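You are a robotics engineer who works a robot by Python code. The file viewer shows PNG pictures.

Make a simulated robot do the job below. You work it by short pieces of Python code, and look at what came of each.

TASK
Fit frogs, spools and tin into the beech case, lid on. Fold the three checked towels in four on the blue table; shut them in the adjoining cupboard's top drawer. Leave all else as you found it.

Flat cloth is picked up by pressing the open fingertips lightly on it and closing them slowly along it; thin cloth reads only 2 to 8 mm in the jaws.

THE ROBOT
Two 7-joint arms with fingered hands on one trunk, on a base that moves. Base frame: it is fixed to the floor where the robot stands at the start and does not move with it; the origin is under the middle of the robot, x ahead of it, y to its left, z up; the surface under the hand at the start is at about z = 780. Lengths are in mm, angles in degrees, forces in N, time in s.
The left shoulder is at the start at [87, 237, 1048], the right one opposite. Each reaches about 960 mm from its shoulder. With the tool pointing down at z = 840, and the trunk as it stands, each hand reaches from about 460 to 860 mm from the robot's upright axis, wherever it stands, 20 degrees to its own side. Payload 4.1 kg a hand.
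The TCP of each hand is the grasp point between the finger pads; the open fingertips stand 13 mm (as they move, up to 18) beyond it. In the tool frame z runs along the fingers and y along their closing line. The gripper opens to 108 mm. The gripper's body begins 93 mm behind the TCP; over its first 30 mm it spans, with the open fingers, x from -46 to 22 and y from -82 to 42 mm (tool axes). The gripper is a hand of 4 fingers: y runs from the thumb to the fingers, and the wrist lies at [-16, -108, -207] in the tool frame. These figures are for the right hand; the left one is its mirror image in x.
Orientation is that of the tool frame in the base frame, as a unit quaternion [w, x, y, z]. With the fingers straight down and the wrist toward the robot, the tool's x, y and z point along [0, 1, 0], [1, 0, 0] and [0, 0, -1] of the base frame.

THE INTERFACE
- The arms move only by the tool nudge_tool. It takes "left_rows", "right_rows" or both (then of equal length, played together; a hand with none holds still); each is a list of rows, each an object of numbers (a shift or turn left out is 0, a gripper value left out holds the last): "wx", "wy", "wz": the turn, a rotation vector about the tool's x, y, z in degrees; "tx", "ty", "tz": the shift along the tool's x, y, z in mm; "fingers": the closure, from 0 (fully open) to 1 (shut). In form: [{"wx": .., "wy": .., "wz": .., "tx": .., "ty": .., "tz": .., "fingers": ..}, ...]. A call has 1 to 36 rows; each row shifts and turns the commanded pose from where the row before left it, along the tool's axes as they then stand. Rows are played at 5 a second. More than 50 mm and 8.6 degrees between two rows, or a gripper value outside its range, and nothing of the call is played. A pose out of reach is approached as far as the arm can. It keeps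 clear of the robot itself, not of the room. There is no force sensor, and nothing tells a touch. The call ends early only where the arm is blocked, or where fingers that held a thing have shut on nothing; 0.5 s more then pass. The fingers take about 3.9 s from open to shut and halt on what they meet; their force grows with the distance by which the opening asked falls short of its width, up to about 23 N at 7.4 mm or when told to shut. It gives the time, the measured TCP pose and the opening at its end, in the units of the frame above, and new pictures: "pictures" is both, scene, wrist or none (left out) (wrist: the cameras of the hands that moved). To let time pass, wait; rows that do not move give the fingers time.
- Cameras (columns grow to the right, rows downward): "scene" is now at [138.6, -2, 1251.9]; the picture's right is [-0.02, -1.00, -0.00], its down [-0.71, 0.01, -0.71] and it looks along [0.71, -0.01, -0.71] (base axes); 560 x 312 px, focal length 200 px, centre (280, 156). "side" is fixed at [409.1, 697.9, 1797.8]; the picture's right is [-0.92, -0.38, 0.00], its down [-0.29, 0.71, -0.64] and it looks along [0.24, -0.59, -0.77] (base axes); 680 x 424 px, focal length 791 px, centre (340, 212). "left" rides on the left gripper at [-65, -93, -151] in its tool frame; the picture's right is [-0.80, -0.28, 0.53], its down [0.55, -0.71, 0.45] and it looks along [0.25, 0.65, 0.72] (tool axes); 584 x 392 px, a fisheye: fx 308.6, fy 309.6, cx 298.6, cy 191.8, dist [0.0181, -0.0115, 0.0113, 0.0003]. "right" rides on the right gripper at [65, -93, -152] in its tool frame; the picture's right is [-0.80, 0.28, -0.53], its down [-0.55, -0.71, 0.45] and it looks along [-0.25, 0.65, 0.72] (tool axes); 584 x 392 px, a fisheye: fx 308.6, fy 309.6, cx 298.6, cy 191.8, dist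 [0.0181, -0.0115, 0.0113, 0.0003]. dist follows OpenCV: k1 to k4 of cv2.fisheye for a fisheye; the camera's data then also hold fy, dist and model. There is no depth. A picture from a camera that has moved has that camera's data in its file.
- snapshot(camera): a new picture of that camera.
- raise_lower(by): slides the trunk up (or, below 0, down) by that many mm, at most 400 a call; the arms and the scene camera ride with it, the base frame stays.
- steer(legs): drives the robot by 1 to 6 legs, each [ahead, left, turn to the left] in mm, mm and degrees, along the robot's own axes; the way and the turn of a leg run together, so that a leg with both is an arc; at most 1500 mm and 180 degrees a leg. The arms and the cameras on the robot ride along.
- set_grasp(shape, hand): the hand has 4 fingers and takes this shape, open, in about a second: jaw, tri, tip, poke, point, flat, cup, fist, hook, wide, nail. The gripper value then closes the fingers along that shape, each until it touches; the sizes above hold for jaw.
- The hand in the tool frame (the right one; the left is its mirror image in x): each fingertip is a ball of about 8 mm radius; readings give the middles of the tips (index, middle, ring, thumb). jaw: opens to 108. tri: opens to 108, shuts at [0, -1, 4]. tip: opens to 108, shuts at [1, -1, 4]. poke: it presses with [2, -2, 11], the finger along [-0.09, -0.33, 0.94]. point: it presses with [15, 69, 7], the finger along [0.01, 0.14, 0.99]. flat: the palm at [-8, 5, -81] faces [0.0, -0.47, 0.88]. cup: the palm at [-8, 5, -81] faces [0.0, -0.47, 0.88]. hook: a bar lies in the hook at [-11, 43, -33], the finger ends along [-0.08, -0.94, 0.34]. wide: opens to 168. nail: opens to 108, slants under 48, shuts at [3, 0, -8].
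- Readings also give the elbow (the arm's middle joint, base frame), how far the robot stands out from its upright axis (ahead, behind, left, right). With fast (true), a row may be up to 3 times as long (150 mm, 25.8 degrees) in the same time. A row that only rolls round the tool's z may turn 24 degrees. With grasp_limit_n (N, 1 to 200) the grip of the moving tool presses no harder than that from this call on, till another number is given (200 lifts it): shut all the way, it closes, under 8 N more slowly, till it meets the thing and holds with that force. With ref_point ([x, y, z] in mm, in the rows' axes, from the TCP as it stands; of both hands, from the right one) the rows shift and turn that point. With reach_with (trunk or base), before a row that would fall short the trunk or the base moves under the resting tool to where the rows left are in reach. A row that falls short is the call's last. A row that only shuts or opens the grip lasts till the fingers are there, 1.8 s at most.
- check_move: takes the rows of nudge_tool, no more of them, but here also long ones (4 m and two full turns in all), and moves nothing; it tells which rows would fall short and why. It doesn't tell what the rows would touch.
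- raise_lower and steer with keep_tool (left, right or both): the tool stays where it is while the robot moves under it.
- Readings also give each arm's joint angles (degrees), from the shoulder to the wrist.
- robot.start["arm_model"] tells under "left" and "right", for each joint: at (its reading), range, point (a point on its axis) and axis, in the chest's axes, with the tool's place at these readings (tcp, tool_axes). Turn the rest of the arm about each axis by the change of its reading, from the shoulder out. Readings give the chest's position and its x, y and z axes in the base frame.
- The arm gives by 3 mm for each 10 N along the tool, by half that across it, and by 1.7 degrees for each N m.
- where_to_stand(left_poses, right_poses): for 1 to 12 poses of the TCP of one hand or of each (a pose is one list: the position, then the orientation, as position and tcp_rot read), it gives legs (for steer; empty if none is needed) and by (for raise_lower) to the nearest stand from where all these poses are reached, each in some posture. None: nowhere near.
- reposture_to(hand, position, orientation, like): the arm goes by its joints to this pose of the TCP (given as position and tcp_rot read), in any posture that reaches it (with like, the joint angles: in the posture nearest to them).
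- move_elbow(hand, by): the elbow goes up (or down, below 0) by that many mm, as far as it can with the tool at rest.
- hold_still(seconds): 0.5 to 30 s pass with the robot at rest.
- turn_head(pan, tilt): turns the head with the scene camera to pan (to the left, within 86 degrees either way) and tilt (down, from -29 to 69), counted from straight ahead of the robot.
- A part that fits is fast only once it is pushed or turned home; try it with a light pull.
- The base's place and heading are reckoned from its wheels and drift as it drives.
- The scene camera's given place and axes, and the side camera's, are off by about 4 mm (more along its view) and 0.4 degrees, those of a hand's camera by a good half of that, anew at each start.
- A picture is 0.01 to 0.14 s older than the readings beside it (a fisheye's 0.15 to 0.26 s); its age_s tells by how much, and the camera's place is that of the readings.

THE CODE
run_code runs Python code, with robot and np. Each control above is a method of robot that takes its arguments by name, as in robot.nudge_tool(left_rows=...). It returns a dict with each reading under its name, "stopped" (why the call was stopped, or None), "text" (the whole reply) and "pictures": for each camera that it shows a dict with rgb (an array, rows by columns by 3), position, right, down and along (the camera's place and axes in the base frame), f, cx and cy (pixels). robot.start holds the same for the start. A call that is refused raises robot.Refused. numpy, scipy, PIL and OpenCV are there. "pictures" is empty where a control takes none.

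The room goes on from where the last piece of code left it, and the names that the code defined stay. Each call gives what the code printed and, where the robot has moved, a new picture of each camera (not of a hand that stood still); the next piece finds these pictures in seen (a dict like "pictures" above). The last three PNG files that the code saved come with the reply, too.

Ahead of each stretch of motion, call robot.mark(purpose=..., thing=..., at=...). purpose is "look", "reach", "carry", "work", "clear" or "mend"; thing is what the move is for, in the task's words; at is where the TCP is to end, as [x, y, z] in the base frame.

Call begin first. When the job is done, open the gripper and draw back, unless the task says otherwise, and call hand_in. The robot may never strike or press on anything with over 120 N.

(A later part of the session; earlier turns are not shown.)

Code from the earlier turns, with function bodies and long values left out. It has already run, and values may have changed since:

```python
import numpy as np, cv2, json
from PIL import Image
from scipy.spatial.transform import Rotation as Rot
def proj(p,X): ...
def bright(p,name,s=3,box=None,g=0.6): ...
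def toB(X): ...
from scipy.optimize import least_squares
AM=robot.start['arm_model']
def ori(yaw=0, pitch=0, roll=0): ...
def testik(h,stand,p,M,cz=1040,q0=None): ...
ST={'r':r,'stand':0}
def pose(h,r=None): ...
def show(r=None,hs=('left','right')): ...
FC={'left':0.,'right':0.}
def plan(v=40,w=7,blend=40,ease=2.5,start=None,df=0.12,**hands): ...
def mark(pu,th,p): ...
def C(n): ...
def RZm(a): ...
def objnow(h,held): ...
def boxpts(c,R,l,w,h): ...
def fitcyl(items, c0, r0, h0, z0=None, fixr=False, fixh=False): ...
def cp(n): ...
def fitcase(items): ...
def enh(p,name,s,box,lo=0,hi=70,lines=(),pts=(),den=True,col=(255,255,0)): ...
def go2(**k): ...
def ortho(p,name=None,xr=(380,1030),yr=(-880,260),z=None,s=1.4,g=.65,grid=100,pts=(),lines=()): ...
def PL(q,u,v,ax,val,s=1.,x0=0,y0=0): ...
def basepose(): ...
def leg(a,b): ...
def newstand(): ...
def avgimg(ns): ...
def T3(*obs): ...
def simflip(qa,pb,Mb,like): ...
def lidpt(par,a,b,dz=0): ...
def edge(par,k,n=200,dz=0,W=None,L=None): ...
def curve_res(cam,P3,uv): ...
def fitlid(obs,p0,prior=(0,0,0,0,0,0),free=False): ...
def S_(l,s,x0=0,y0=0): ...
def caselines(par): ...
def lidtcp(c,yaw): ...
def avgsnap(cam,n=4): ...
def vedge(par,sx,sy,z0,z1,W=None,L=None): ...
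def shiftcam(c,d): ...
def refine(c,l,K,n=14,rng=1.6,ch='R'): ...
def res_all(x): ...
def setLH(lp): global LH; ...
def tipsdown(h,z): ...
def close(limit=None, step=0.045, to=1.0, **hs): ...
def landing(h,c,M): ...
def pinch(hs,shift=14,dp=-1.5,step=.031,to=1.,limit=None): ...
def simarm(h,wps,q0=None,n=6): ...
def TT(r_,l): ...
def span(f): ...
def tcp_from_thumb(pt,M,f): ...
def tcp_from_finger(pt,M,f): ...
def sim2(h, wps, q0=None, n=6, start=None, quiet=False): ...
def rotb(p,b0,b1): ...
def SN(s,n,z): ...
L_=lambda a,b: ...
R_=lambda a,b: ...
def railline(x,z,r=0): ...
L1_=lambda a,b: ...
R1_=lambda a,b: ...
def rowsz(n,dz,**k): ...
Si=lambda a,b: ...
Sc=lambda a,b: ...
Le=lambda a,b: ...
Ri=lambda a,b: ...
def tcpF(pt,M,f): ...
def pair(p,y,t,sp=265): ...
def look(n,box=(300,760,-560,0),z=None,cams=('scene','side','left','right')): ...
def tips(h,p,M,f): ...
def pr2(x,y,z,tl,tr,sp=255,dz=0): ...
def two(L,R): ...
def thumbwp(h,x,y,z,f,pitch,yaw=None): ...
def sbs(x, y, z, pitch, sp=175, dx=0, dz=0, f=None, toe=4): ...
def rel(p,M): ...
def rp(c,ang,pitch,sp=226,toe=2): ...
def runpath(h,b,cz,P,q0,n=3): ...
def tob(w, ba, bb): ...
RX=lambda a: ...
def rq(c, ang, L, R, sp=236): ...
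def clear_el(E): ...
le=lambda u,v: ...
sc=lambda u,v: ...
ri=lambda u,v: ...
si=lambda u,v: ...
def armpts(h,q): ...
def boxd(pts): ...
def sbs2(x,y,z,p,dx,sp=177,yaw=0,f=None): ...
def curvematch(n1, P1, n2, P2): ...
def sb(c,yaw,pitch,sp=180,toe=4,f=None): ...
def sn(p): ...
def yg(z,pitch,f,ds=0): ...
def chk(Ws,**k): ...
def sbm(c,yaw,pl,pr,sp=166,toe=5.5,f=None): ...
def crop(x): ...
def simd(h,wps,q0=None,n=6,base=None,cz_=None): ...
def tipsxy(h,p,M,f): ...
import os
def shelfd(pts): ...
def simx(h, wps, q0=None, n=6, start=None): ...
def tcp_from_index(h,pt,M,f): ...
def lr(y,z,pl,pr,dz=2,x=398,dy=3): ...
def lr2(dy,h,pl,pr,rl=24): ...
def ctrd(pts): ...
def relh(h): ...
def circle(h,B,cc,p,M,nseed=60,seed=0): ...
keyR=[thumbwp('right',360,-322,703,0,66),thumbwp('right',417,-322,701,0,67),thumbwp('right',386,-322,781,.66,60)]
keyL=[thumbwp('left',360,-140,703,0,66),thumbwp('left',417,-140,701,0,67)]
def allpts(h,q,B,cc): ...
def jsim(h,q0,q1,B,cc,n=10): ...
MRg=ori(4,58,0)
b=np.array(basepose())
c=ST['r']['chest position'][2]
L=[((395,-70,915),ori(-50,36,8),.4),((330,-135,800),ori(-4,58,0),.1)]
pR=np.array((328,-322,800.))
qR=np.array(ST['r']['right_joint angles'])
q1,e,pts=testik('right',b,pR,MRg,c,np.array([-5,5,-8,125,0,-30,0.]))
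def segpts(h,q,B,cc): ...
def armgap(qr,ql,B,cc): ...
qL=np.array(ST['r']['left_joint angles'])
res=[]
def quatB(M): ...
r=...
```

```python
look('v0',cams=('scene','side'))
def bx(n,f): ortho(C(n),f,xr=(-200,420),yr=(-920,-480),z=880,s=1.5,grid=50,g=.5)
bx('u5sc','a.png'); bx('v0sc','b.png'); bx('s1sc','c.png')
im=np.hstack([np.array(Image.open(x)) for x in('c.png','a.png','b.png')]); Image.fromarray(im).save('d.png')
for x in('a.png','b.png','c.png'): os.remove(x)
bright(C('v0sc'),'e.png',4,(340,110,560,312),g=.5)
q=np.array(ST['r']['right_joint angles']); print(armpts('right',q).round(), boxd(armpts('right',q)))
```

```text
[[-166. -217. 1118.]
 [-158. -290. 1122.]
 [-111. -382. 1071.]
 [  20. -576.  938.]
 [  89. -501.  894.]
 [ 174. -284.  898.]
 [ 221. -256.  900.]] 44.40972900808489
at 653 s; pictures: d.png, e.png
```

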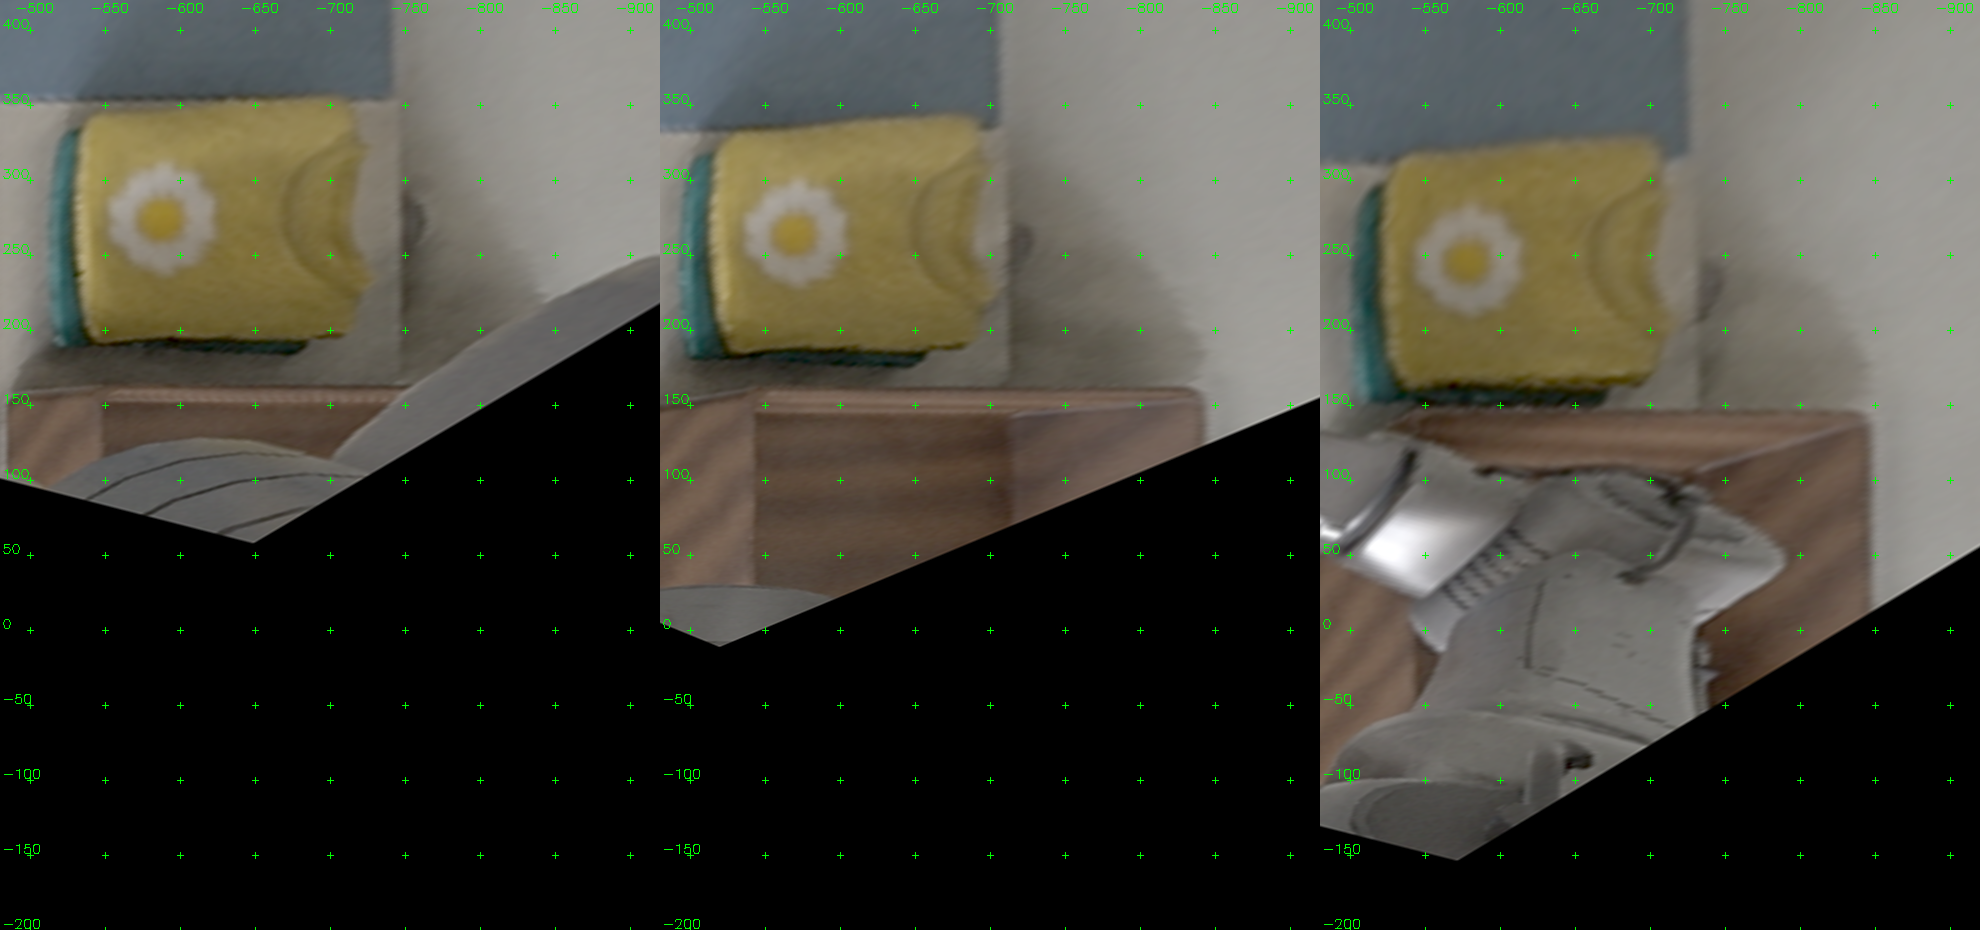

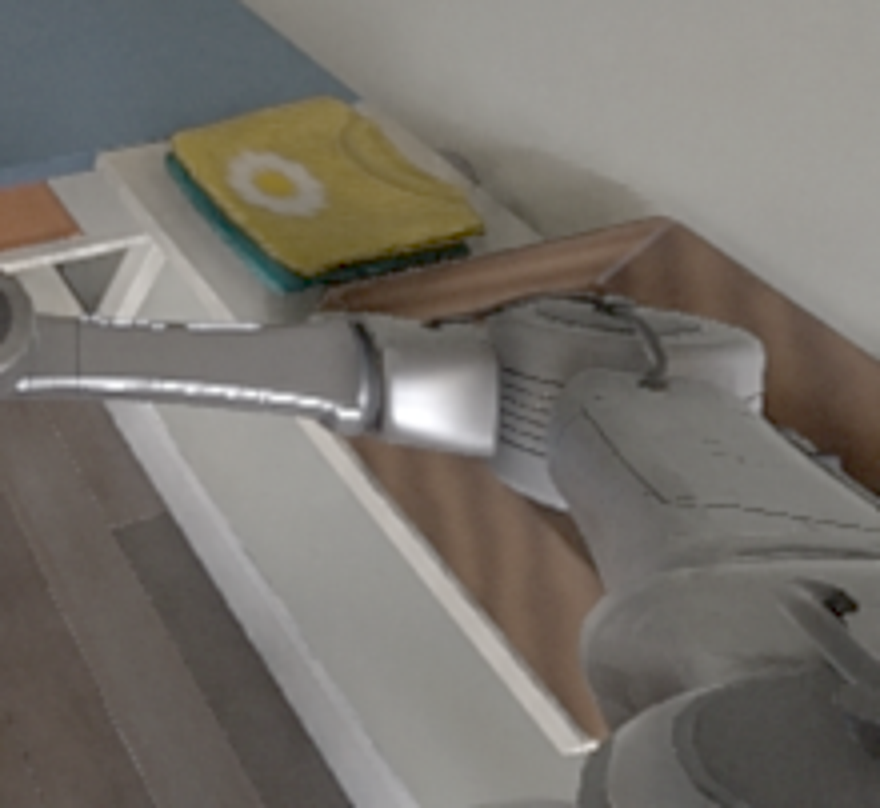

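```python
bright(C('s6sc'),'a.png',6,(400,160,520,280),g=.5); bright(C('u5sc'),'b.png',6,(420,140,560,260),g=.5); bright(C('s0sc'),'c.png',6,(400,150,540,270),g=.5)
```

```text
at 653 s; pictures: a.png, b.png, c.png
```

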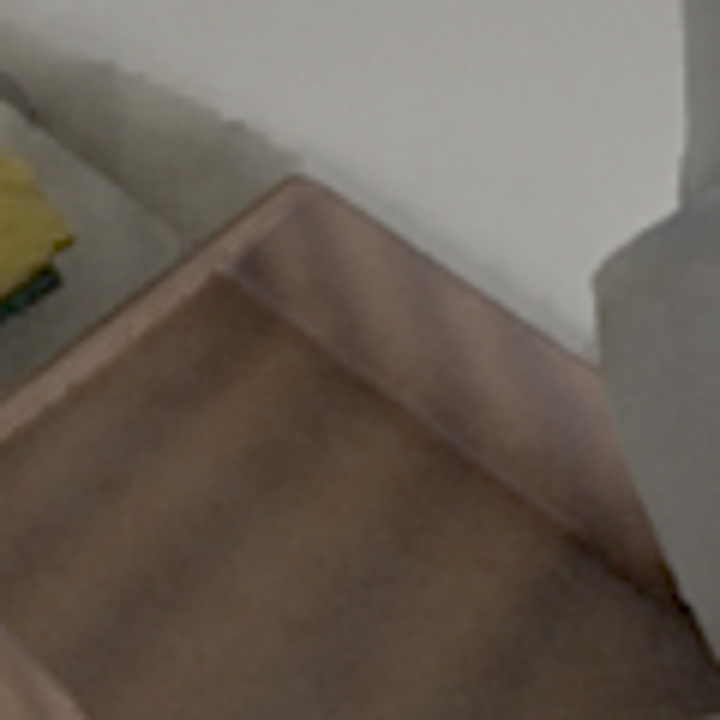

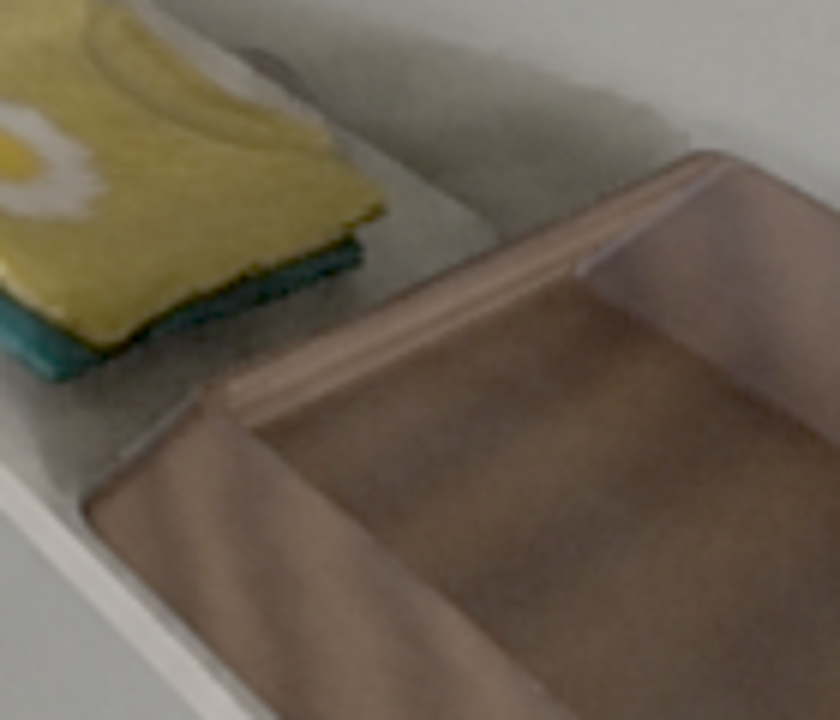

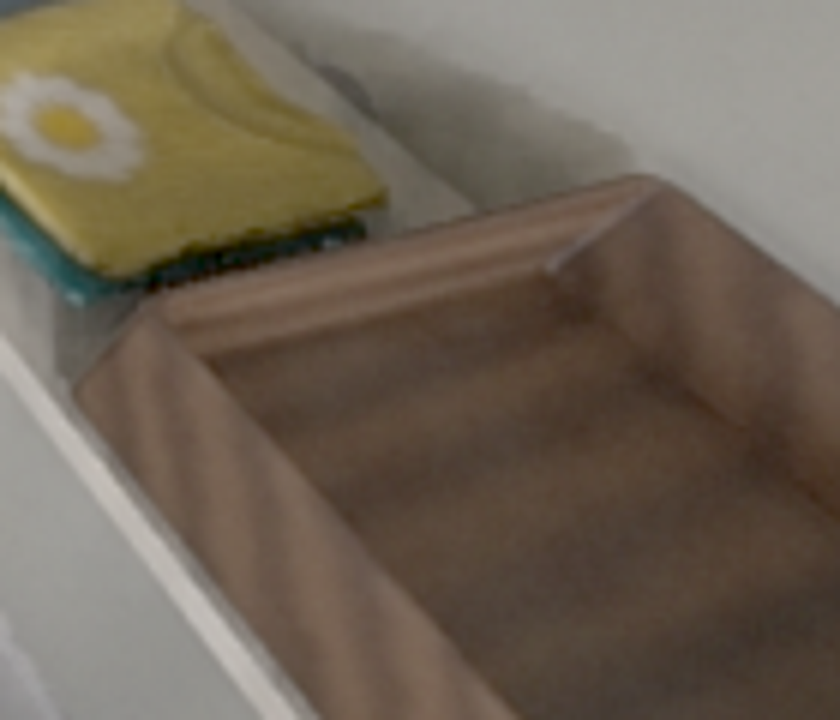

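```python
X,e=T3(('s6sc',298,176,6,400,160),('u5sc',710,150,6,420,140),('s0sc',648,175,6,400,150)); print(X,e)
print(proj(C('v0sc'),toB(X)[None]), (665/4+340,217/4+110))
X2,e=T3(('u5sc',208,388,6,420,140),('s0sc',148,296,6,400,150)); print(X2,e, proj(C('v0sc'),toB(X2)[None]),(325/4+340,288/4+110))
```

```text
[ 164.7 -876.3  859.6] [1.5, 0.8, 1.0]
[[502.9 162. ]] (506.25, 164.25)
[ 163.4 -560.2  867.9] [0.3, 0.3] [[421.  179.6]] (421.25, 182.0)
at 653 s; pictures: none, as the robot has not moved
```

```python
mark('mend','yellow checked towel',pR)
r=robot.raise_lower(by=38);ST['r']=r; show()
b=np.array(basepose()); c=ST['r']['chest position'][2]
pm=np.array((355,-25,915.)); Mm=ori(28,56,0)
qm=simx('right',[(b,c,pm,Mm)])
def swing(h,q,p,M,B,cc,dz=-20,n=20):
    out=[]
    for i in range(n):
        P_,M_,pts=allpts(h,q,B,cc); zt=pts[3][2]+dz
        rg=np.array(AM[h]['range']);
        def f(x):
            a,m,pt=allpts(h,x,B,cc); return np.r_[a-p,200*Rot.from_matrix(m.T@M).as_rotvec(),.3*(pt[3][2]-zt),.02*(x-q)]
        q=least_squares(f,np.clip(q,rg[:,0]+3.1,rg[:,1]-3.1),bounds=(rg[:,0]+3,rg[:,1]-3)).x; a,m,pt=allpts(h,q,B,cc); out.append(q)
        if i%2==1: print(q.round(),pt[3].round(),'box',round(boxd(pt)),'e',round(np.linalg.norm(a-p),1),'gap',round(armgap(q,np.array(ST['r']['left_joint angles']),B,cc)))
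    return out
Q=swing('right',qm,pm,Mm,b,c,n=12)
```

```text
left [ 427.5   26.6 1037.2] ypr [-83.2  17.5  11.9] w 43.5 q [  94.    71.  -101.8   99.9  -22.8   25.2   99.8] elb [ 134.5  433.  1273. ]
right [ 364.9 -158.8  891.6] ypr [25.8 53.7  4.5] w 43.2 q [ 35.2  54.2 -68.5 113.1 -60.9 -36.2 119.1] elb [  -0.4 -578.4  974. ]
t 654.2 stopped None chest [-218.2  -49.8 1156.6]
right [355. -25. 915.] q [ 42.  35. -77. 113. -50. -53.  99.] e 0.0 el [  89. -474.  927.] shelf 371 box 75 q6 [-53. -39.]
[ 34.  32. -68. 113. -50. -47.  90.] [  55. -460.  887.] box 105 e 0.0 gap 65
[ 26.  26. -60. 113. -47. -40.  79.] [  15. -434.  847.] box 131 e 0.0 gap 65
[ 17.  17. -50. 113. -41. -33.  61.] [ -35. -386.  808.] box 179 e 0.0 gap 65
[  4.  -1. -38. 117. -15. -30.  15.] [-111. -269.  778.] box 296 e 0.2 gap 66
[  4.  -1. -38. 118. -15. -30.  14.] [-112. -267.  778.] box 298 e 0.3 gap 66
[  4.  -1. -38. 118. -15. -30.  14.] [-112. -267.  778.] box 298 e 0.3 gap 66
at 654 s; pictures: scene, right, left, side
```

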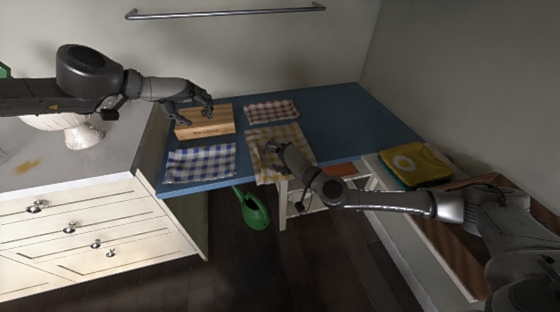

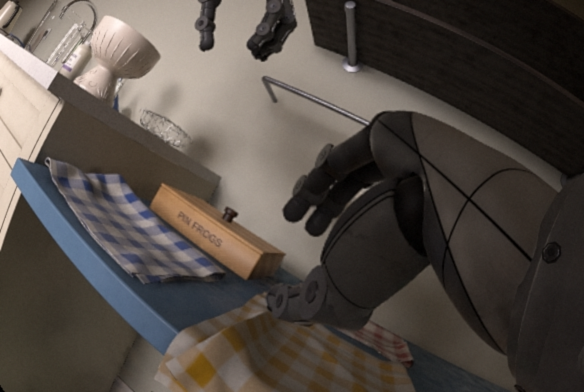

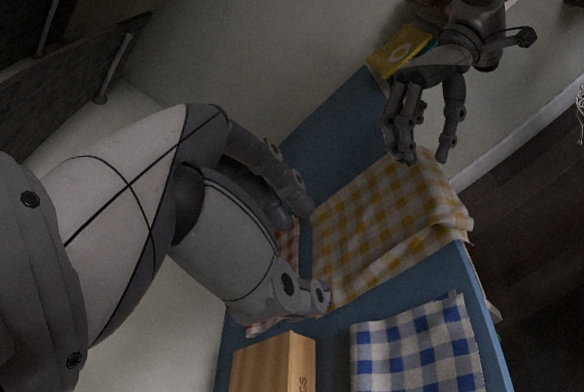

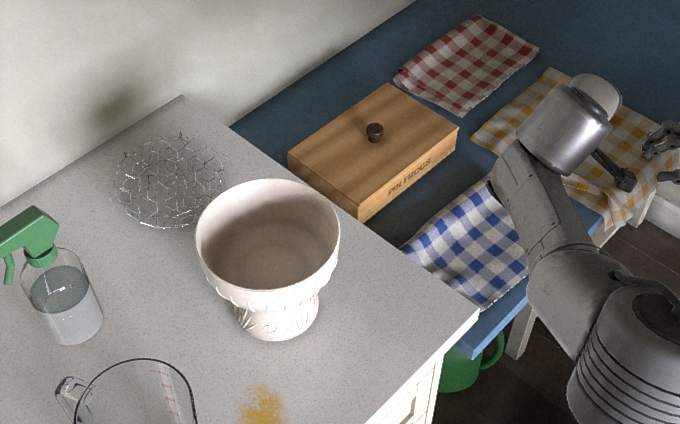

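```python
pm=np.array((358,-30,922.)); Mm=ori(26,52,2)
simx('right',[(b,c,pm,Mm)])
go2(right=[(pm,Mm,.3)],v=24)
q=np.array(ST['r']['right_joint angles']); bd=boxd(armpts('right',q)); print(bd)
if ST['r']['stopped'] is None and bd>85:
    r=robot.move_elbow(hand='right',by=-170); ST['r']=r; show(); print(boxd(armpts('right',np.array(r['right_joint angles']))))
```

```text
right [358. -30. 922.] q [ 45.  37. -78. 116. -42. -56.  96.] e 0.0 el [ 103. -479.  947.] shelf 370 box 77 q6 [-56. -39.]
right [357.1 -29.4 922.6] ypr [26.2 51.9  2.1] w 74.2 q [ 46.6  37.  -78.3 117.  -41.1 -56.6  95.7] elb [  87.6 -479.5  951. ]
t 656.4 stopped None chest [-218.5  -49.1 1155.8]
115.18885663647171
left [ 427.2   27.4 1037.5] ypr [-83.2  17.5  11.9] w 43.5 q [  94.    70.9 -101.8   99.8  -22.8   25.2   99.8] elb [ 135.4  433.4 1273. ]
right [357.9 -29.1 922.4] ypr [26.2 51.9  1.8] w 74.6 q [ 11.9   5.4 -41.4 119.4 -19.6 -38.4  28.2] elb [ -86.2 -310.5  784. ]
t 658.1 stopped None chest [-219.   -48.6 1156.3]
255.8342490292788
at 658 s; pictures: scene, right, side
```

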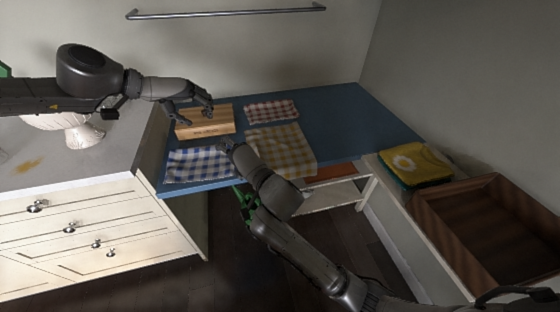

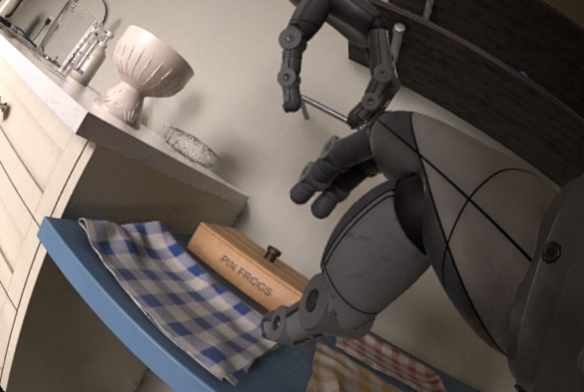

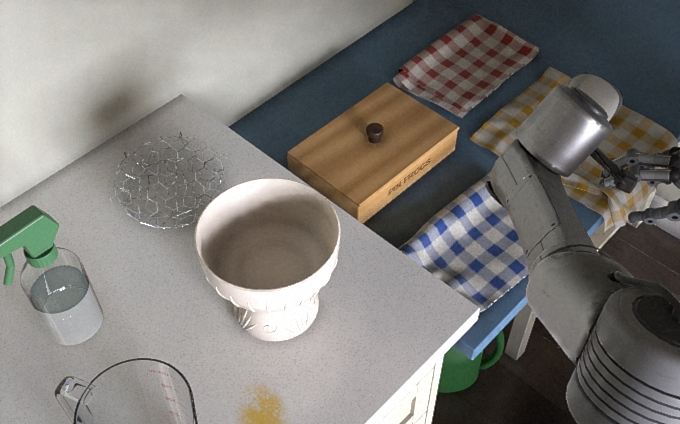

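```python
R=[((345,-215,885),ori(12,55,0),.15),((335,-322,812),ori(4,58,0),.08)]
L=[((405,-25,965),ori(-48,36,8),.35),((335,-138,812),ori(-4,58,0),.08)]
simx('right',[(b,c,*w[:2]) for w in R]+[(b,c,*k[:2]) for k in keyR]); simx('left',[(b,c,*w[:2]) for w in L]+[(b,c,*k[:2]) for k in keyL])
mark('reach','yellow checked towel',(335,-138,812))
go2(left=L,right=R,v=28,blend=60)
look('v1')
bright(C('v1sc'),'a.png',6,(210,110,350,220)); bright(C('v1ri'),'b.png',2,g=.5); bright(C('v1le'),'c.png',2,g=.5)
```

```text
right [ 345 -215  885] q [ -5.  11. -26. 123. -24. -25.  30.] e 0.0 el [-175. -355.  778.] shelf 460 box 210 q6 [-36. -25.]
right [ 335 -322  812] q [-13.   7. -11. 112. -24.  -4.  29.] e 0.0 el [-227. -330.  779.] shelf 460 box 211 q6 [-22.  -4.]
right [ 382. -322.  760.] q [ -6.  -1.  -4.  92. -21.  17.  20.] e 0.0 el [-176. -284.  773.] shelf 468 box 211 q6 [-1. 17.]
right [ 438. -322.  759.] q [  2.  -2.  -1.  83. -19.  19.  18.] e 0.0 el [-119. -283.  776.] shelf 477 box 211 q6 [17. 19.]
right [ 397. -322.  805.] q [ -4.   4.  -8. 102. -22.  -1.  26.] e 0.0 el [-166. -318.  774.] shelf 470 box 211 q6 [-1. 16.]
left [405 -25 965] q [  76.   64. -100.  120.  -26.  -36.  110.] e 0.0 el [ 175.  428. 1180.] shelf 425 box 718 q6 [-36.  16.]
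left [ 335 -138  812] q [  49.   17. -101.   95.  -45. -102.  112.] e 0.0 el [168. 211. 914.] shelf 591 box 459 q6 [-102.  -52.]
left [ 382. -140.  760.] q [  48.   13. -104.   74.  -50.  -97.  125.] e 0.0 el [158. 187. 902.] shelf 740 box 457 q6 [-101.  -97.]
left [ 438. -140.  759.] q [  51.   12. -104.   65.  -48.  -91.  130.] e 0.0 el [168. 175. 913.] shelf 739 box 457 q6 [-96. -91.]
left [ 336.  -137.5  811.7] ypr [-4.3 57.9  0.6] w 99.2 q [  50.4   18.3 -100.6   96.3  -45.5 -103.1  110.6] elb [154.7 212.2 916. ]
right [ 334.7 -321.1  812.1] ypr [ 4.1 57.7 -0. ] w 97.9 q [-11.4   8.1 -11.5 111.2 -34.4  -3.8  39.9] elb [-241.  -336.1  775. ]
t 662.6 stopped None chest [-220.2  -50.4 1155.4]
at 663 s; pictures: scene, right, left, side, a.png, b.png, c.png
```

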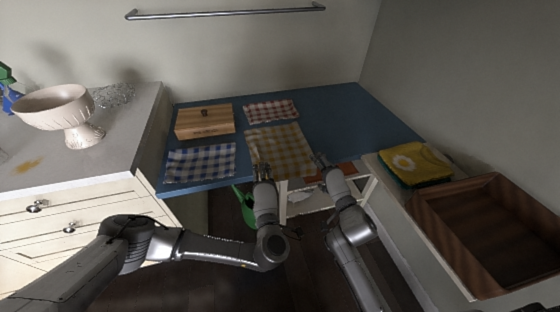

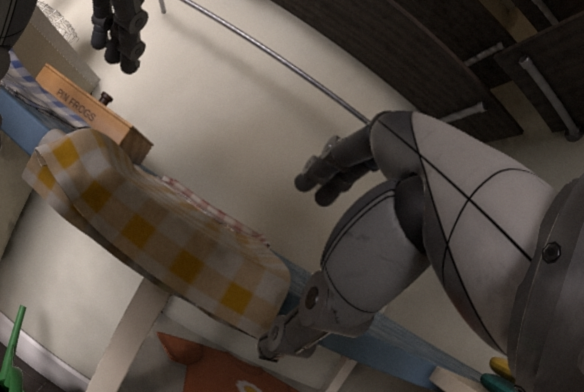

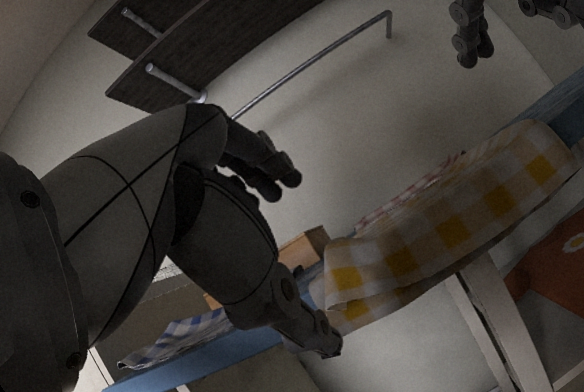

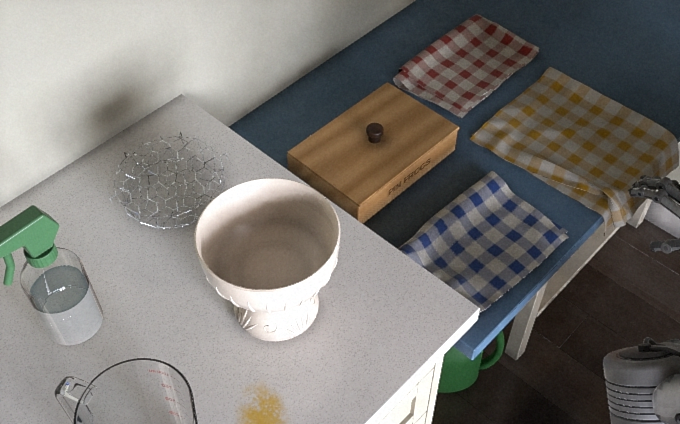

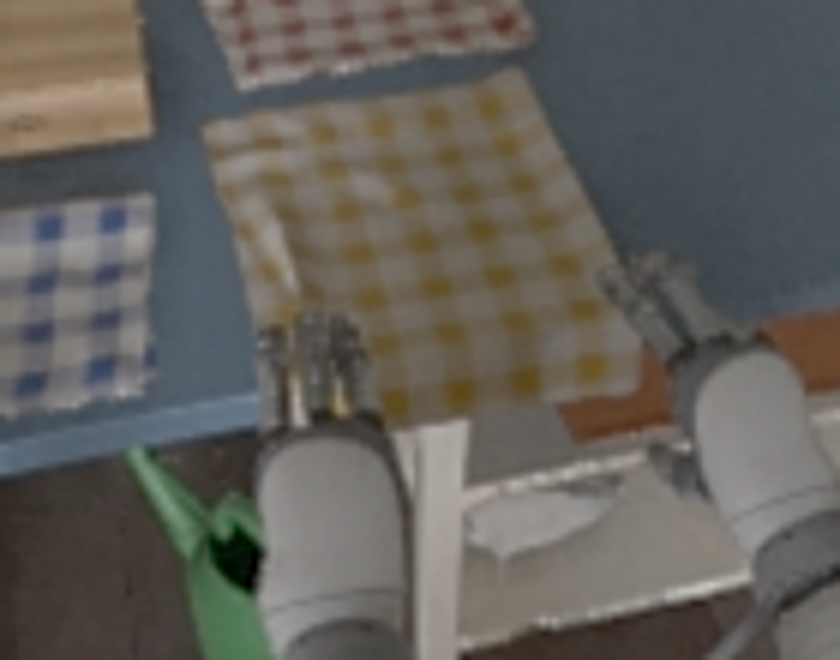

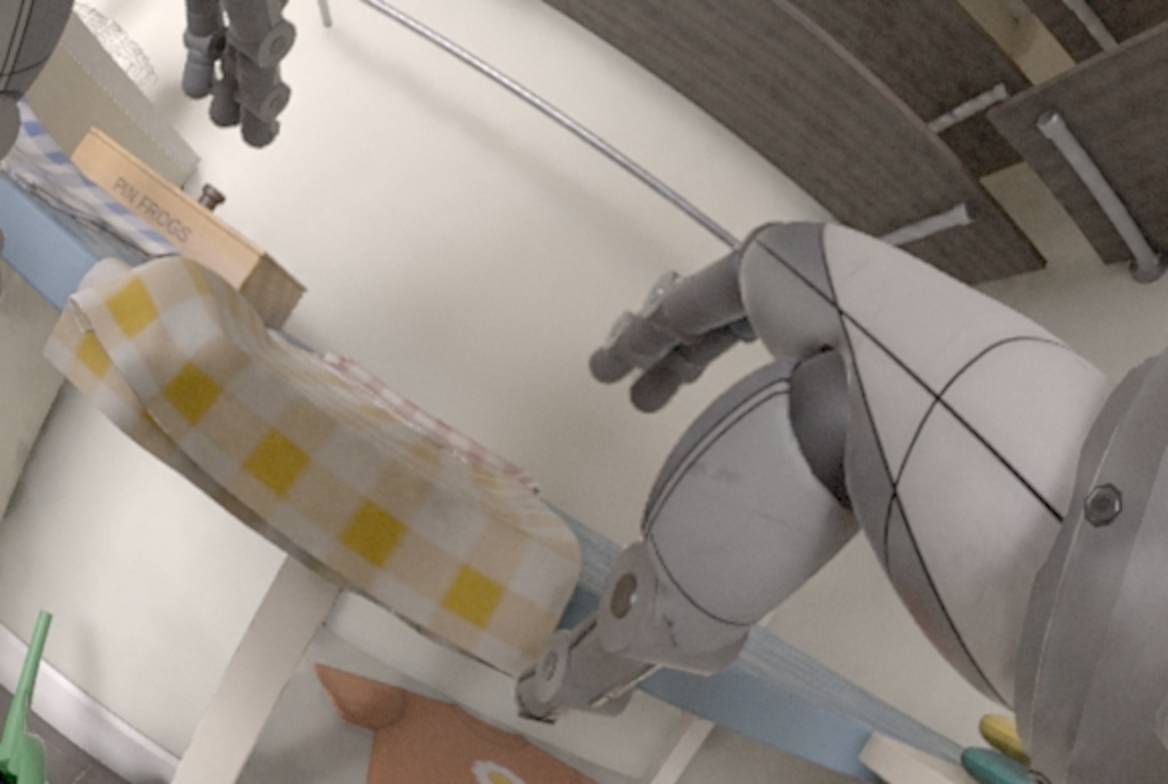

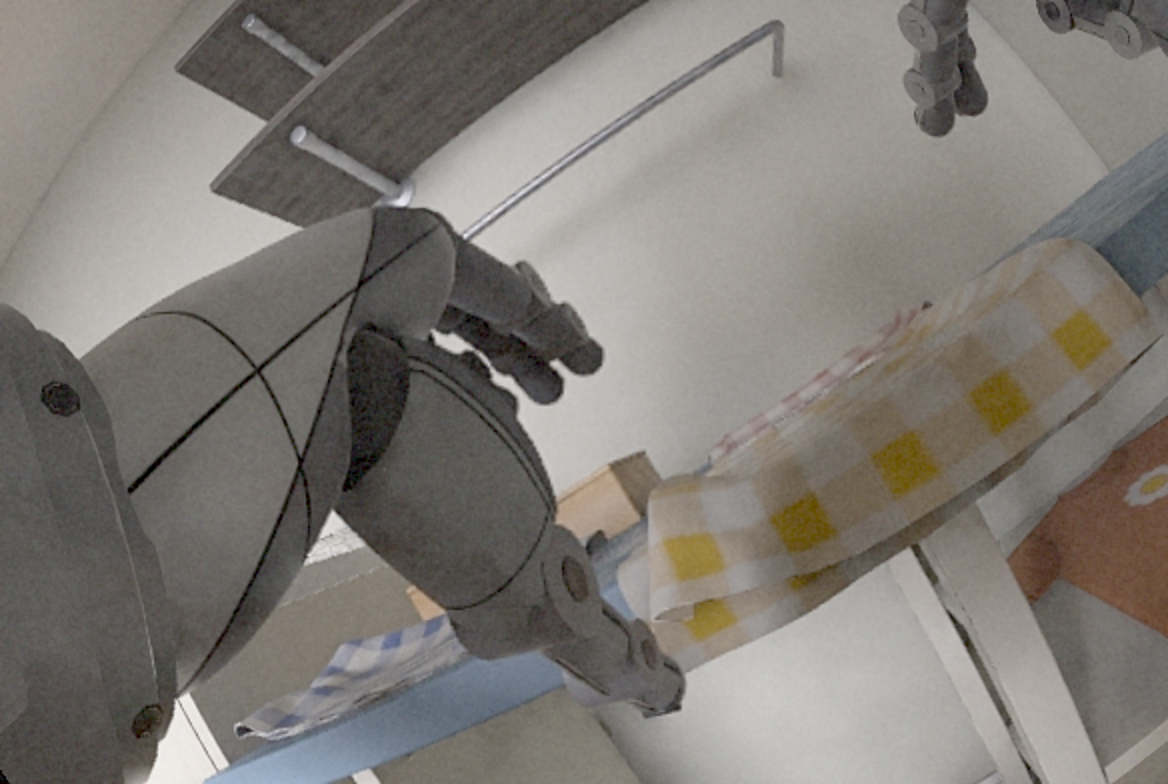

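```python
for nm,a,b_ in [('top sq1',(692,555),(131,306)),('top sq2',(803,521),(191,391)),('top sq3',(905,464),(275,463)),('top sq5',(1081,340),(472,596)),('tube end',(655,616),(72,300)),('flap tip',(692,613),(77,331)),('low sq1',(710,618),(92,352)),('tube top',(665,482),(165,258)),('fold end',(1150,320),(525,672))]:
    print(nm,T3(('v1le',*a,2,0,0),('v1ri',*b_,2,0,0)))
bright(C('v1le'),'a.png',9,(290,220,420,370),g=.45); bright(C('v1ri'),'b.png',9,(10,115,140,235),g=.5); bright(C('v1si'),'c.png',12,(560,160,650,240),g=.6)
print(tips('left',*pose('left'),FC['left']).round())
```

```text
top sq1 (array([ 370.4, -146.4,  779.7]), [1.2, 1.2])
top sq2 (array([ 371.3, -186.1,  768.8]), [1.5, 1.5])
top sq3 (array([ 371.6, -227.2,  765.6]), [1.4, 1.4])
top sq5 (array([ 372.8, -312.3,  762.3]), [1.1, 1.1])
tube end (array([ 365.8, -124. ,  767.8]), [1.3, 1.3])
flap tip (array([ 358.5, -138.1,  762.9]), [2.2, 2.2])
low sq1 (array([ 375.8, -138.3,  754.9]), [1.1, 1.1])
tube top (array([ 356.9, -155. ,  804.9]), [3.7, 3.7])
fold end (array([ 367.3, -342.7,  749.6]), [3.1, 3.1])
[[ 369. -149.  858.]
 [ 370. -130.  858.]
 [ 368. -112.  860.]
 [ 308. -129.  762.]]
at 663 s; pictures: a.png, b.png, c.png
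```

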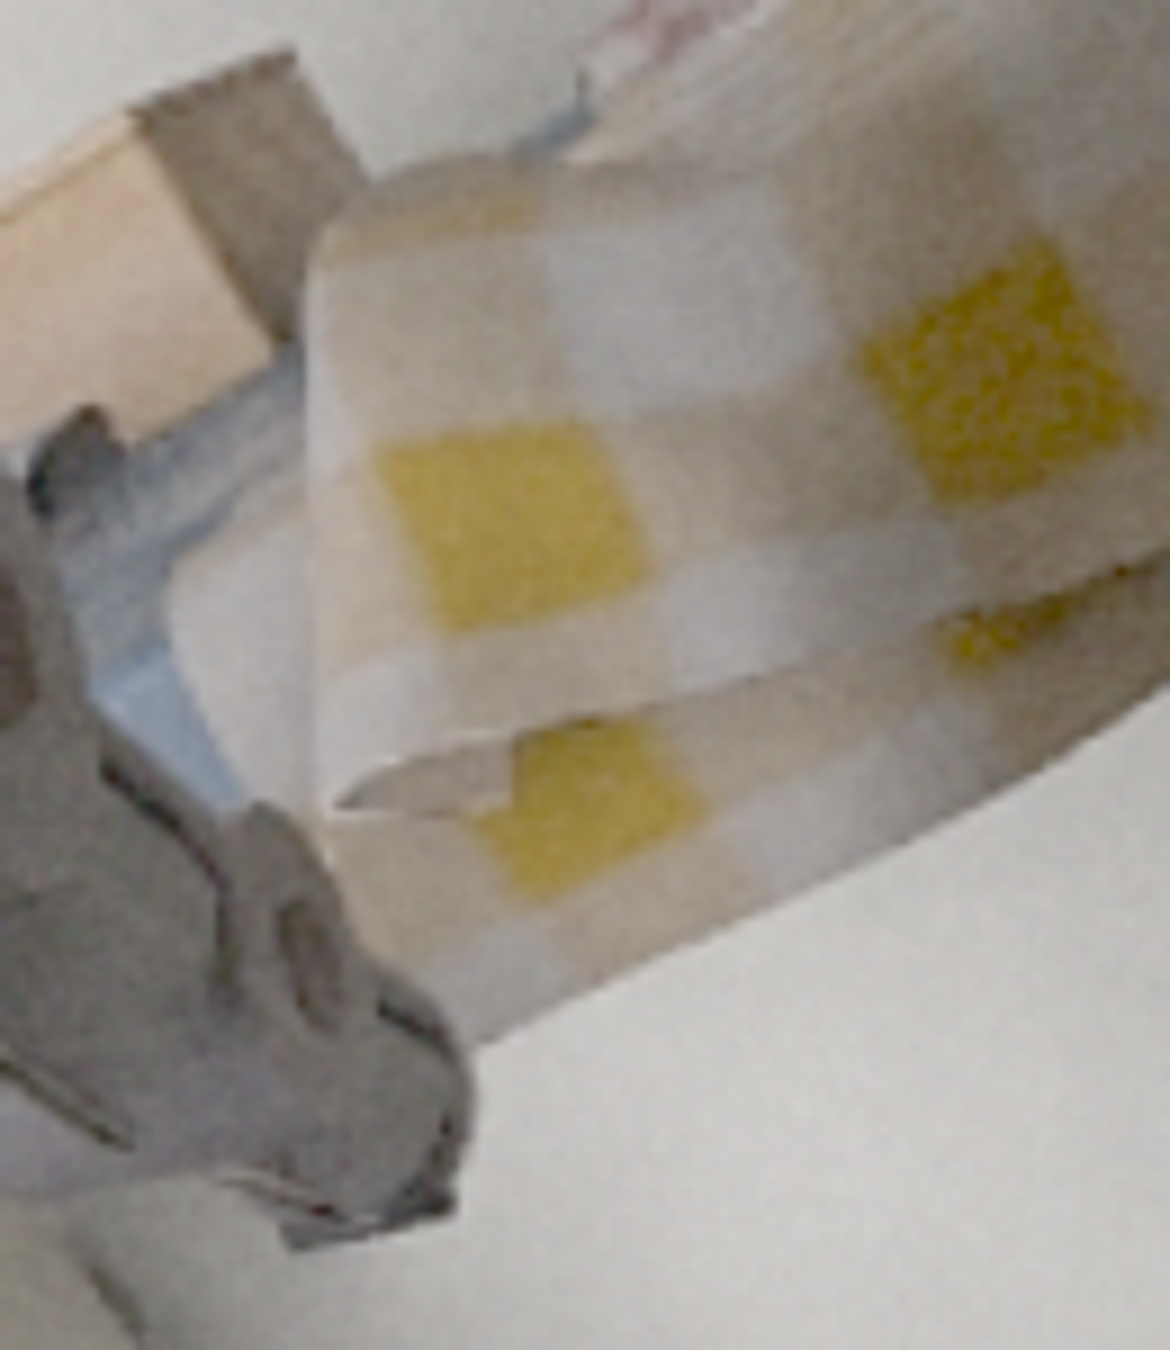

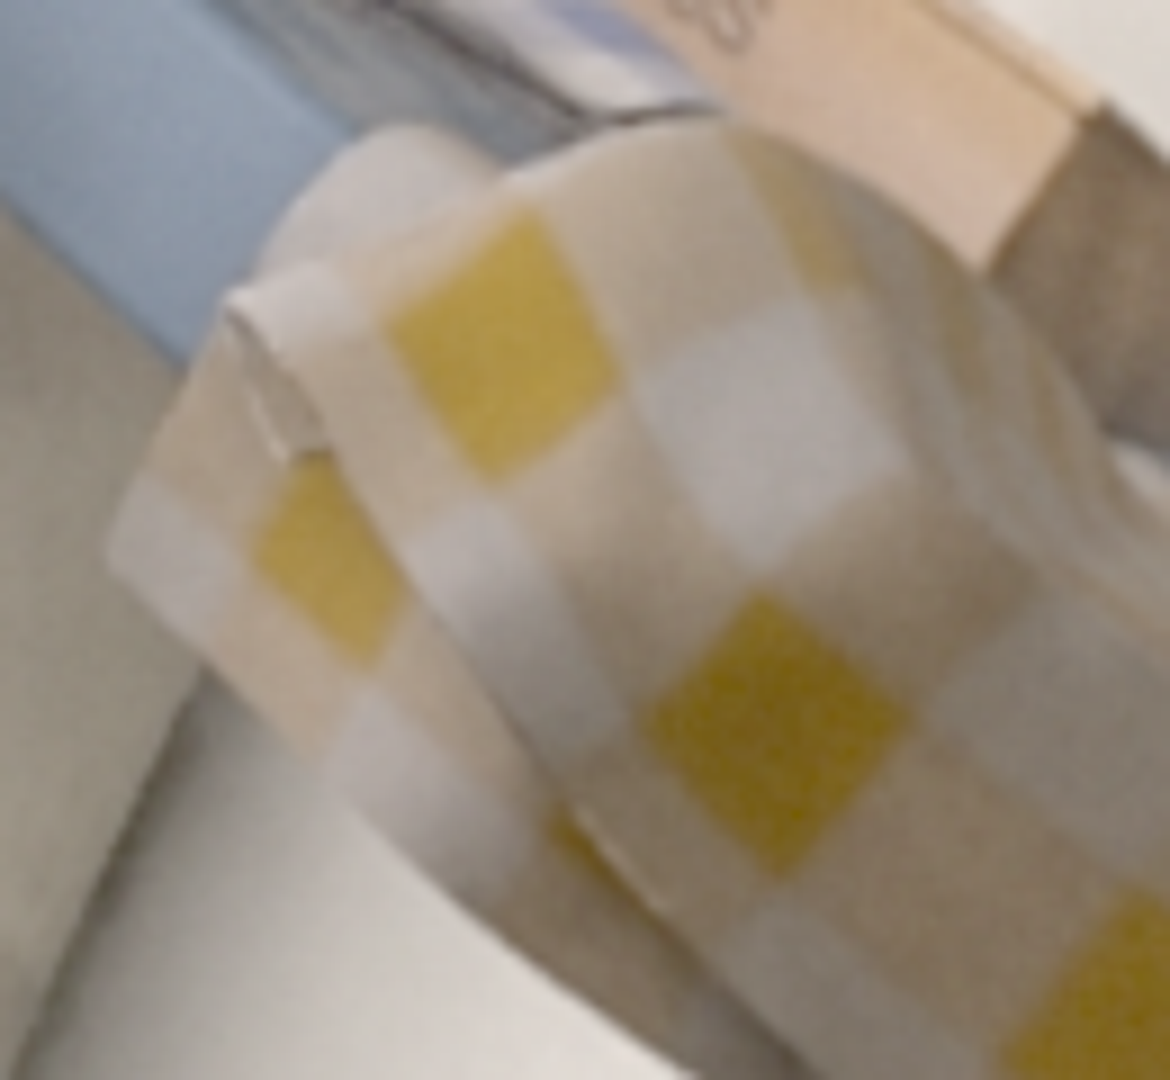

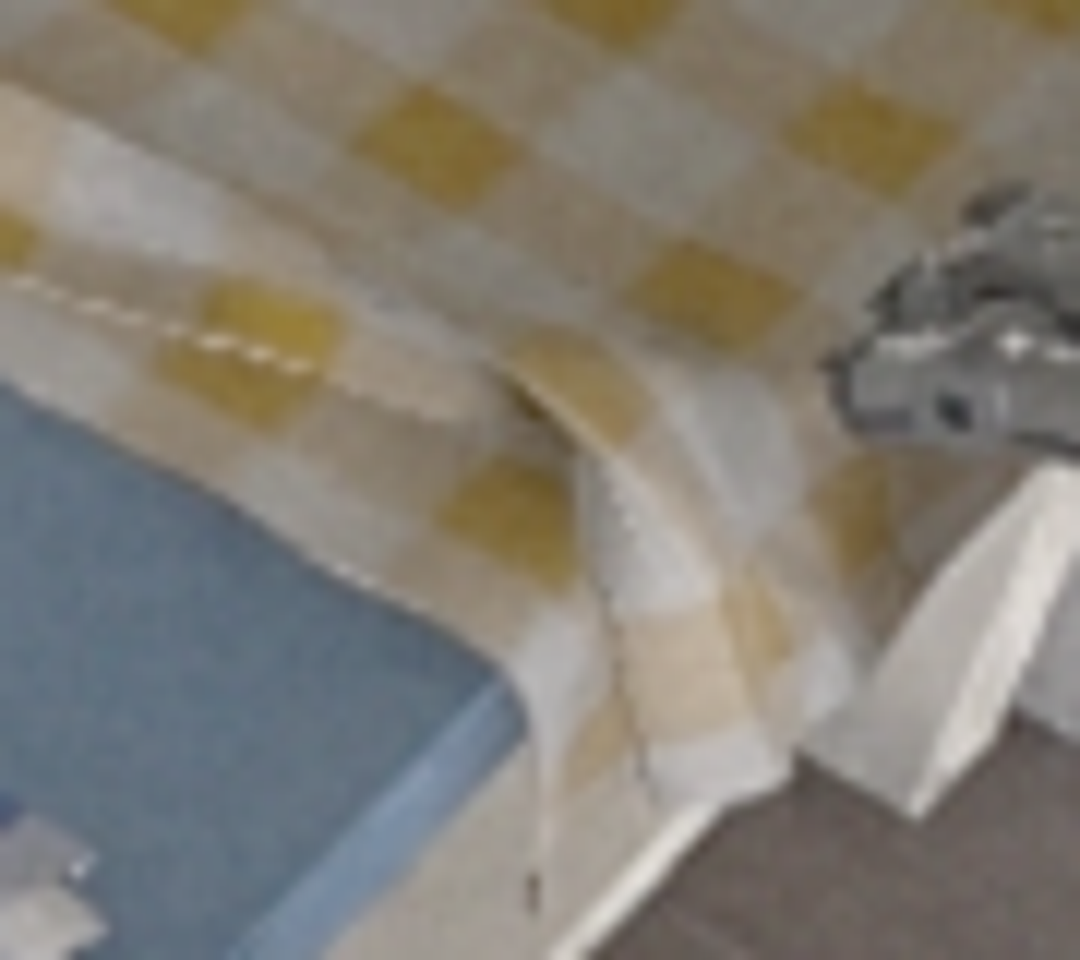

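```python
for nm,a,b_,s in [('top sq1',(692,555),(131,306),(752,618)),('top sq2',(803,521),(191,391),(850,510)),('low sq1',(710,618),(92,352),(592,745)),('tube end',(655,616),(72,300),(715,795))]:
    print(nm,T3(('v1le',*a,2,0,0),('v1ri',*b_,2,0,0),('v1si',*s,12,560,160)))
print('low corner',T3(('v1ri',105,560,9,10,115),('v1si',535,918,12,560,160)))
Pl=np.array([(340,790),(420,755),(520,728),(680,697),(800,662),(960,615),(1140,565)])/9+(290,220)
Pr=np.array([(232,295),(290,365),(335,450),(410,585),(500,712),(580,815),(680,935),(800,1065)])/9+(10,115)
print('top edge'); curvematch('v1le',Pl[1:],'v1ri',Pr)
Pl=np.array([(480,1045),(580,995),(760,905),(900,840),(1040,765),(1165,690)])/9+(290,220)
Pr=np.array([(105,560),(200,660),(315,770),(440,890),(560,985),(690,1075)])/9+(10,115)
print('low edge'); curvematch('v1le',Pl,'v1ri',Pr)
```

```text
top sq1 (array([ 382.7, -142.3,  778.3]), [1.7, 3.0, 1.5])
top sq2 (array([ 386.4, -183. ,  765.8]), [3.0, 3.0, 0.9])
low sq1 (array([ 393.5, -131.8,  750.8]), [2.4, 3.6, 1.6])
tube end (array([ 372.9, -121.2,  766.8]), [1.0, 2.3, 1.3])
low corner (array([ 386.9, -111.1,  736.7]), [1.1, 1.1])
top edge
(np.float64(336.6666666666667), np.float64(303.8888888888889)) [ 344.  -137.6  772.8] 0.3 0
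(np.float64(347.77777777777777), np.float64(300.8888888888889)) [ 344.6 -144.7  771.2] 0.0 26
(np.float64(365.55555555555554), np.float64(297.44444444444446)) [ 345.5 -155.4  767.1] 0.0 64
(np.float64(378.8888888888889), np.float64(293.55555555555554)) [ 340.  -164.7  766.3] 0.0 79
(np.float64(396.6666666666667), np.float64(288.3333333333333)) [ 339.5 -175.6  763.5] 0.0 105
(np.float64(416.6666666666667), np.float64(282.77777777777777)) [ 349.1 -187.4  757. ] 0.0 149
low edge
(np.float64(343.3333333333333), np.float64(336.1111111111111)) [ 371.4 -120.7  741.9] 0.9 0
(np.float64(354.44444444444446), np.float64(330.55555555555554)) [ 347.2 -137.1  749.7] 0.7 0
(np.float64(374.44444444444446), np.float64(320.55555555555554)) [ 315.6 -158.4  759.9] 0.5 0
(np.float64(390.0), np.float64(313.3333333333333)) [ 298.  -170.2  765.4] 0.1 0
(np.float64(405.55555555555554), np.float64(305.0)) [ 283.7 -179.9  770. ] 0.0 0
(np.float64(419.44444444444446), np.float64(296.6666666666667)) [ 272.9 -187.2  773.5] 0.0 0
at 663 s; pictures: none, as the robot has not moved
```

```python
def tw(pt,f,pitch,yaw=-4):
    M=ori(yaw,pitch,0); return (np.array(pt,float)-tips('left',np.zeros(3),M,f)[3],M,f)
L=[tw((345,-160,744),.1,63),tw((372,-160,744),.1,64),tw((380,-160,772),.12,63),tw((389,-158,808),.15,60)]
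simx('left',[(b,c,*w[:2]) for w in L])
mark('mend','yellow checked towel',L[-1][0])
go2(left=L,v=[16,9,8,10],blend=5)
look('v2')
bright(C('v2ri'),'b.png',5,(0,60,220,260),g=.5); bright(C('v2le'),'a.png',5,(250,190,470,390),g=.45); bright(C('v2si'),'c.png',9,(550,140,670,250),g=.6)
```

```text
left [ 368. -168.  795.] q [  50.   12. -102.   81.  -47.  -99.  118.] e 0.0 el [167. 175. 911.] shelf 739 box 430 q6 [-102.  -99.]
left [ 394. -168.  796.] q [  52.   12. -101.   78.  -46.  -96.  120.] e 0.0 el [172. 172. 918.] shelf 733 box 430 q6 [-98. -96.]
left [ 402. -168.  822.] q [ 54.  14. -99.  82. -44. -96. 117.] e 0.0 el [184. 179. 932.] shelf 715 box 430 q6 [-96. -96.]
left [ 413. -166.  856.] q [ 56.  16. -96.  88. -40. -95. 113.] e 0.0 el [197. 190. 951.] shelf 692 box 430 q6 [-96. -95.]
left [ 413.3 -166.   855.7] ypr [-3.2 60.2 -0.7] w 92.5 q [ 56.5  17.1 -95.1  89.  -41.  -95.2 111.9] elb [181.4 192.3 950. ]
t 666.3 stopped None chest [-220.   -50.5 1156.2]
at 667 s; pictures: scene, left, side, b.png, a.png, c.png
```

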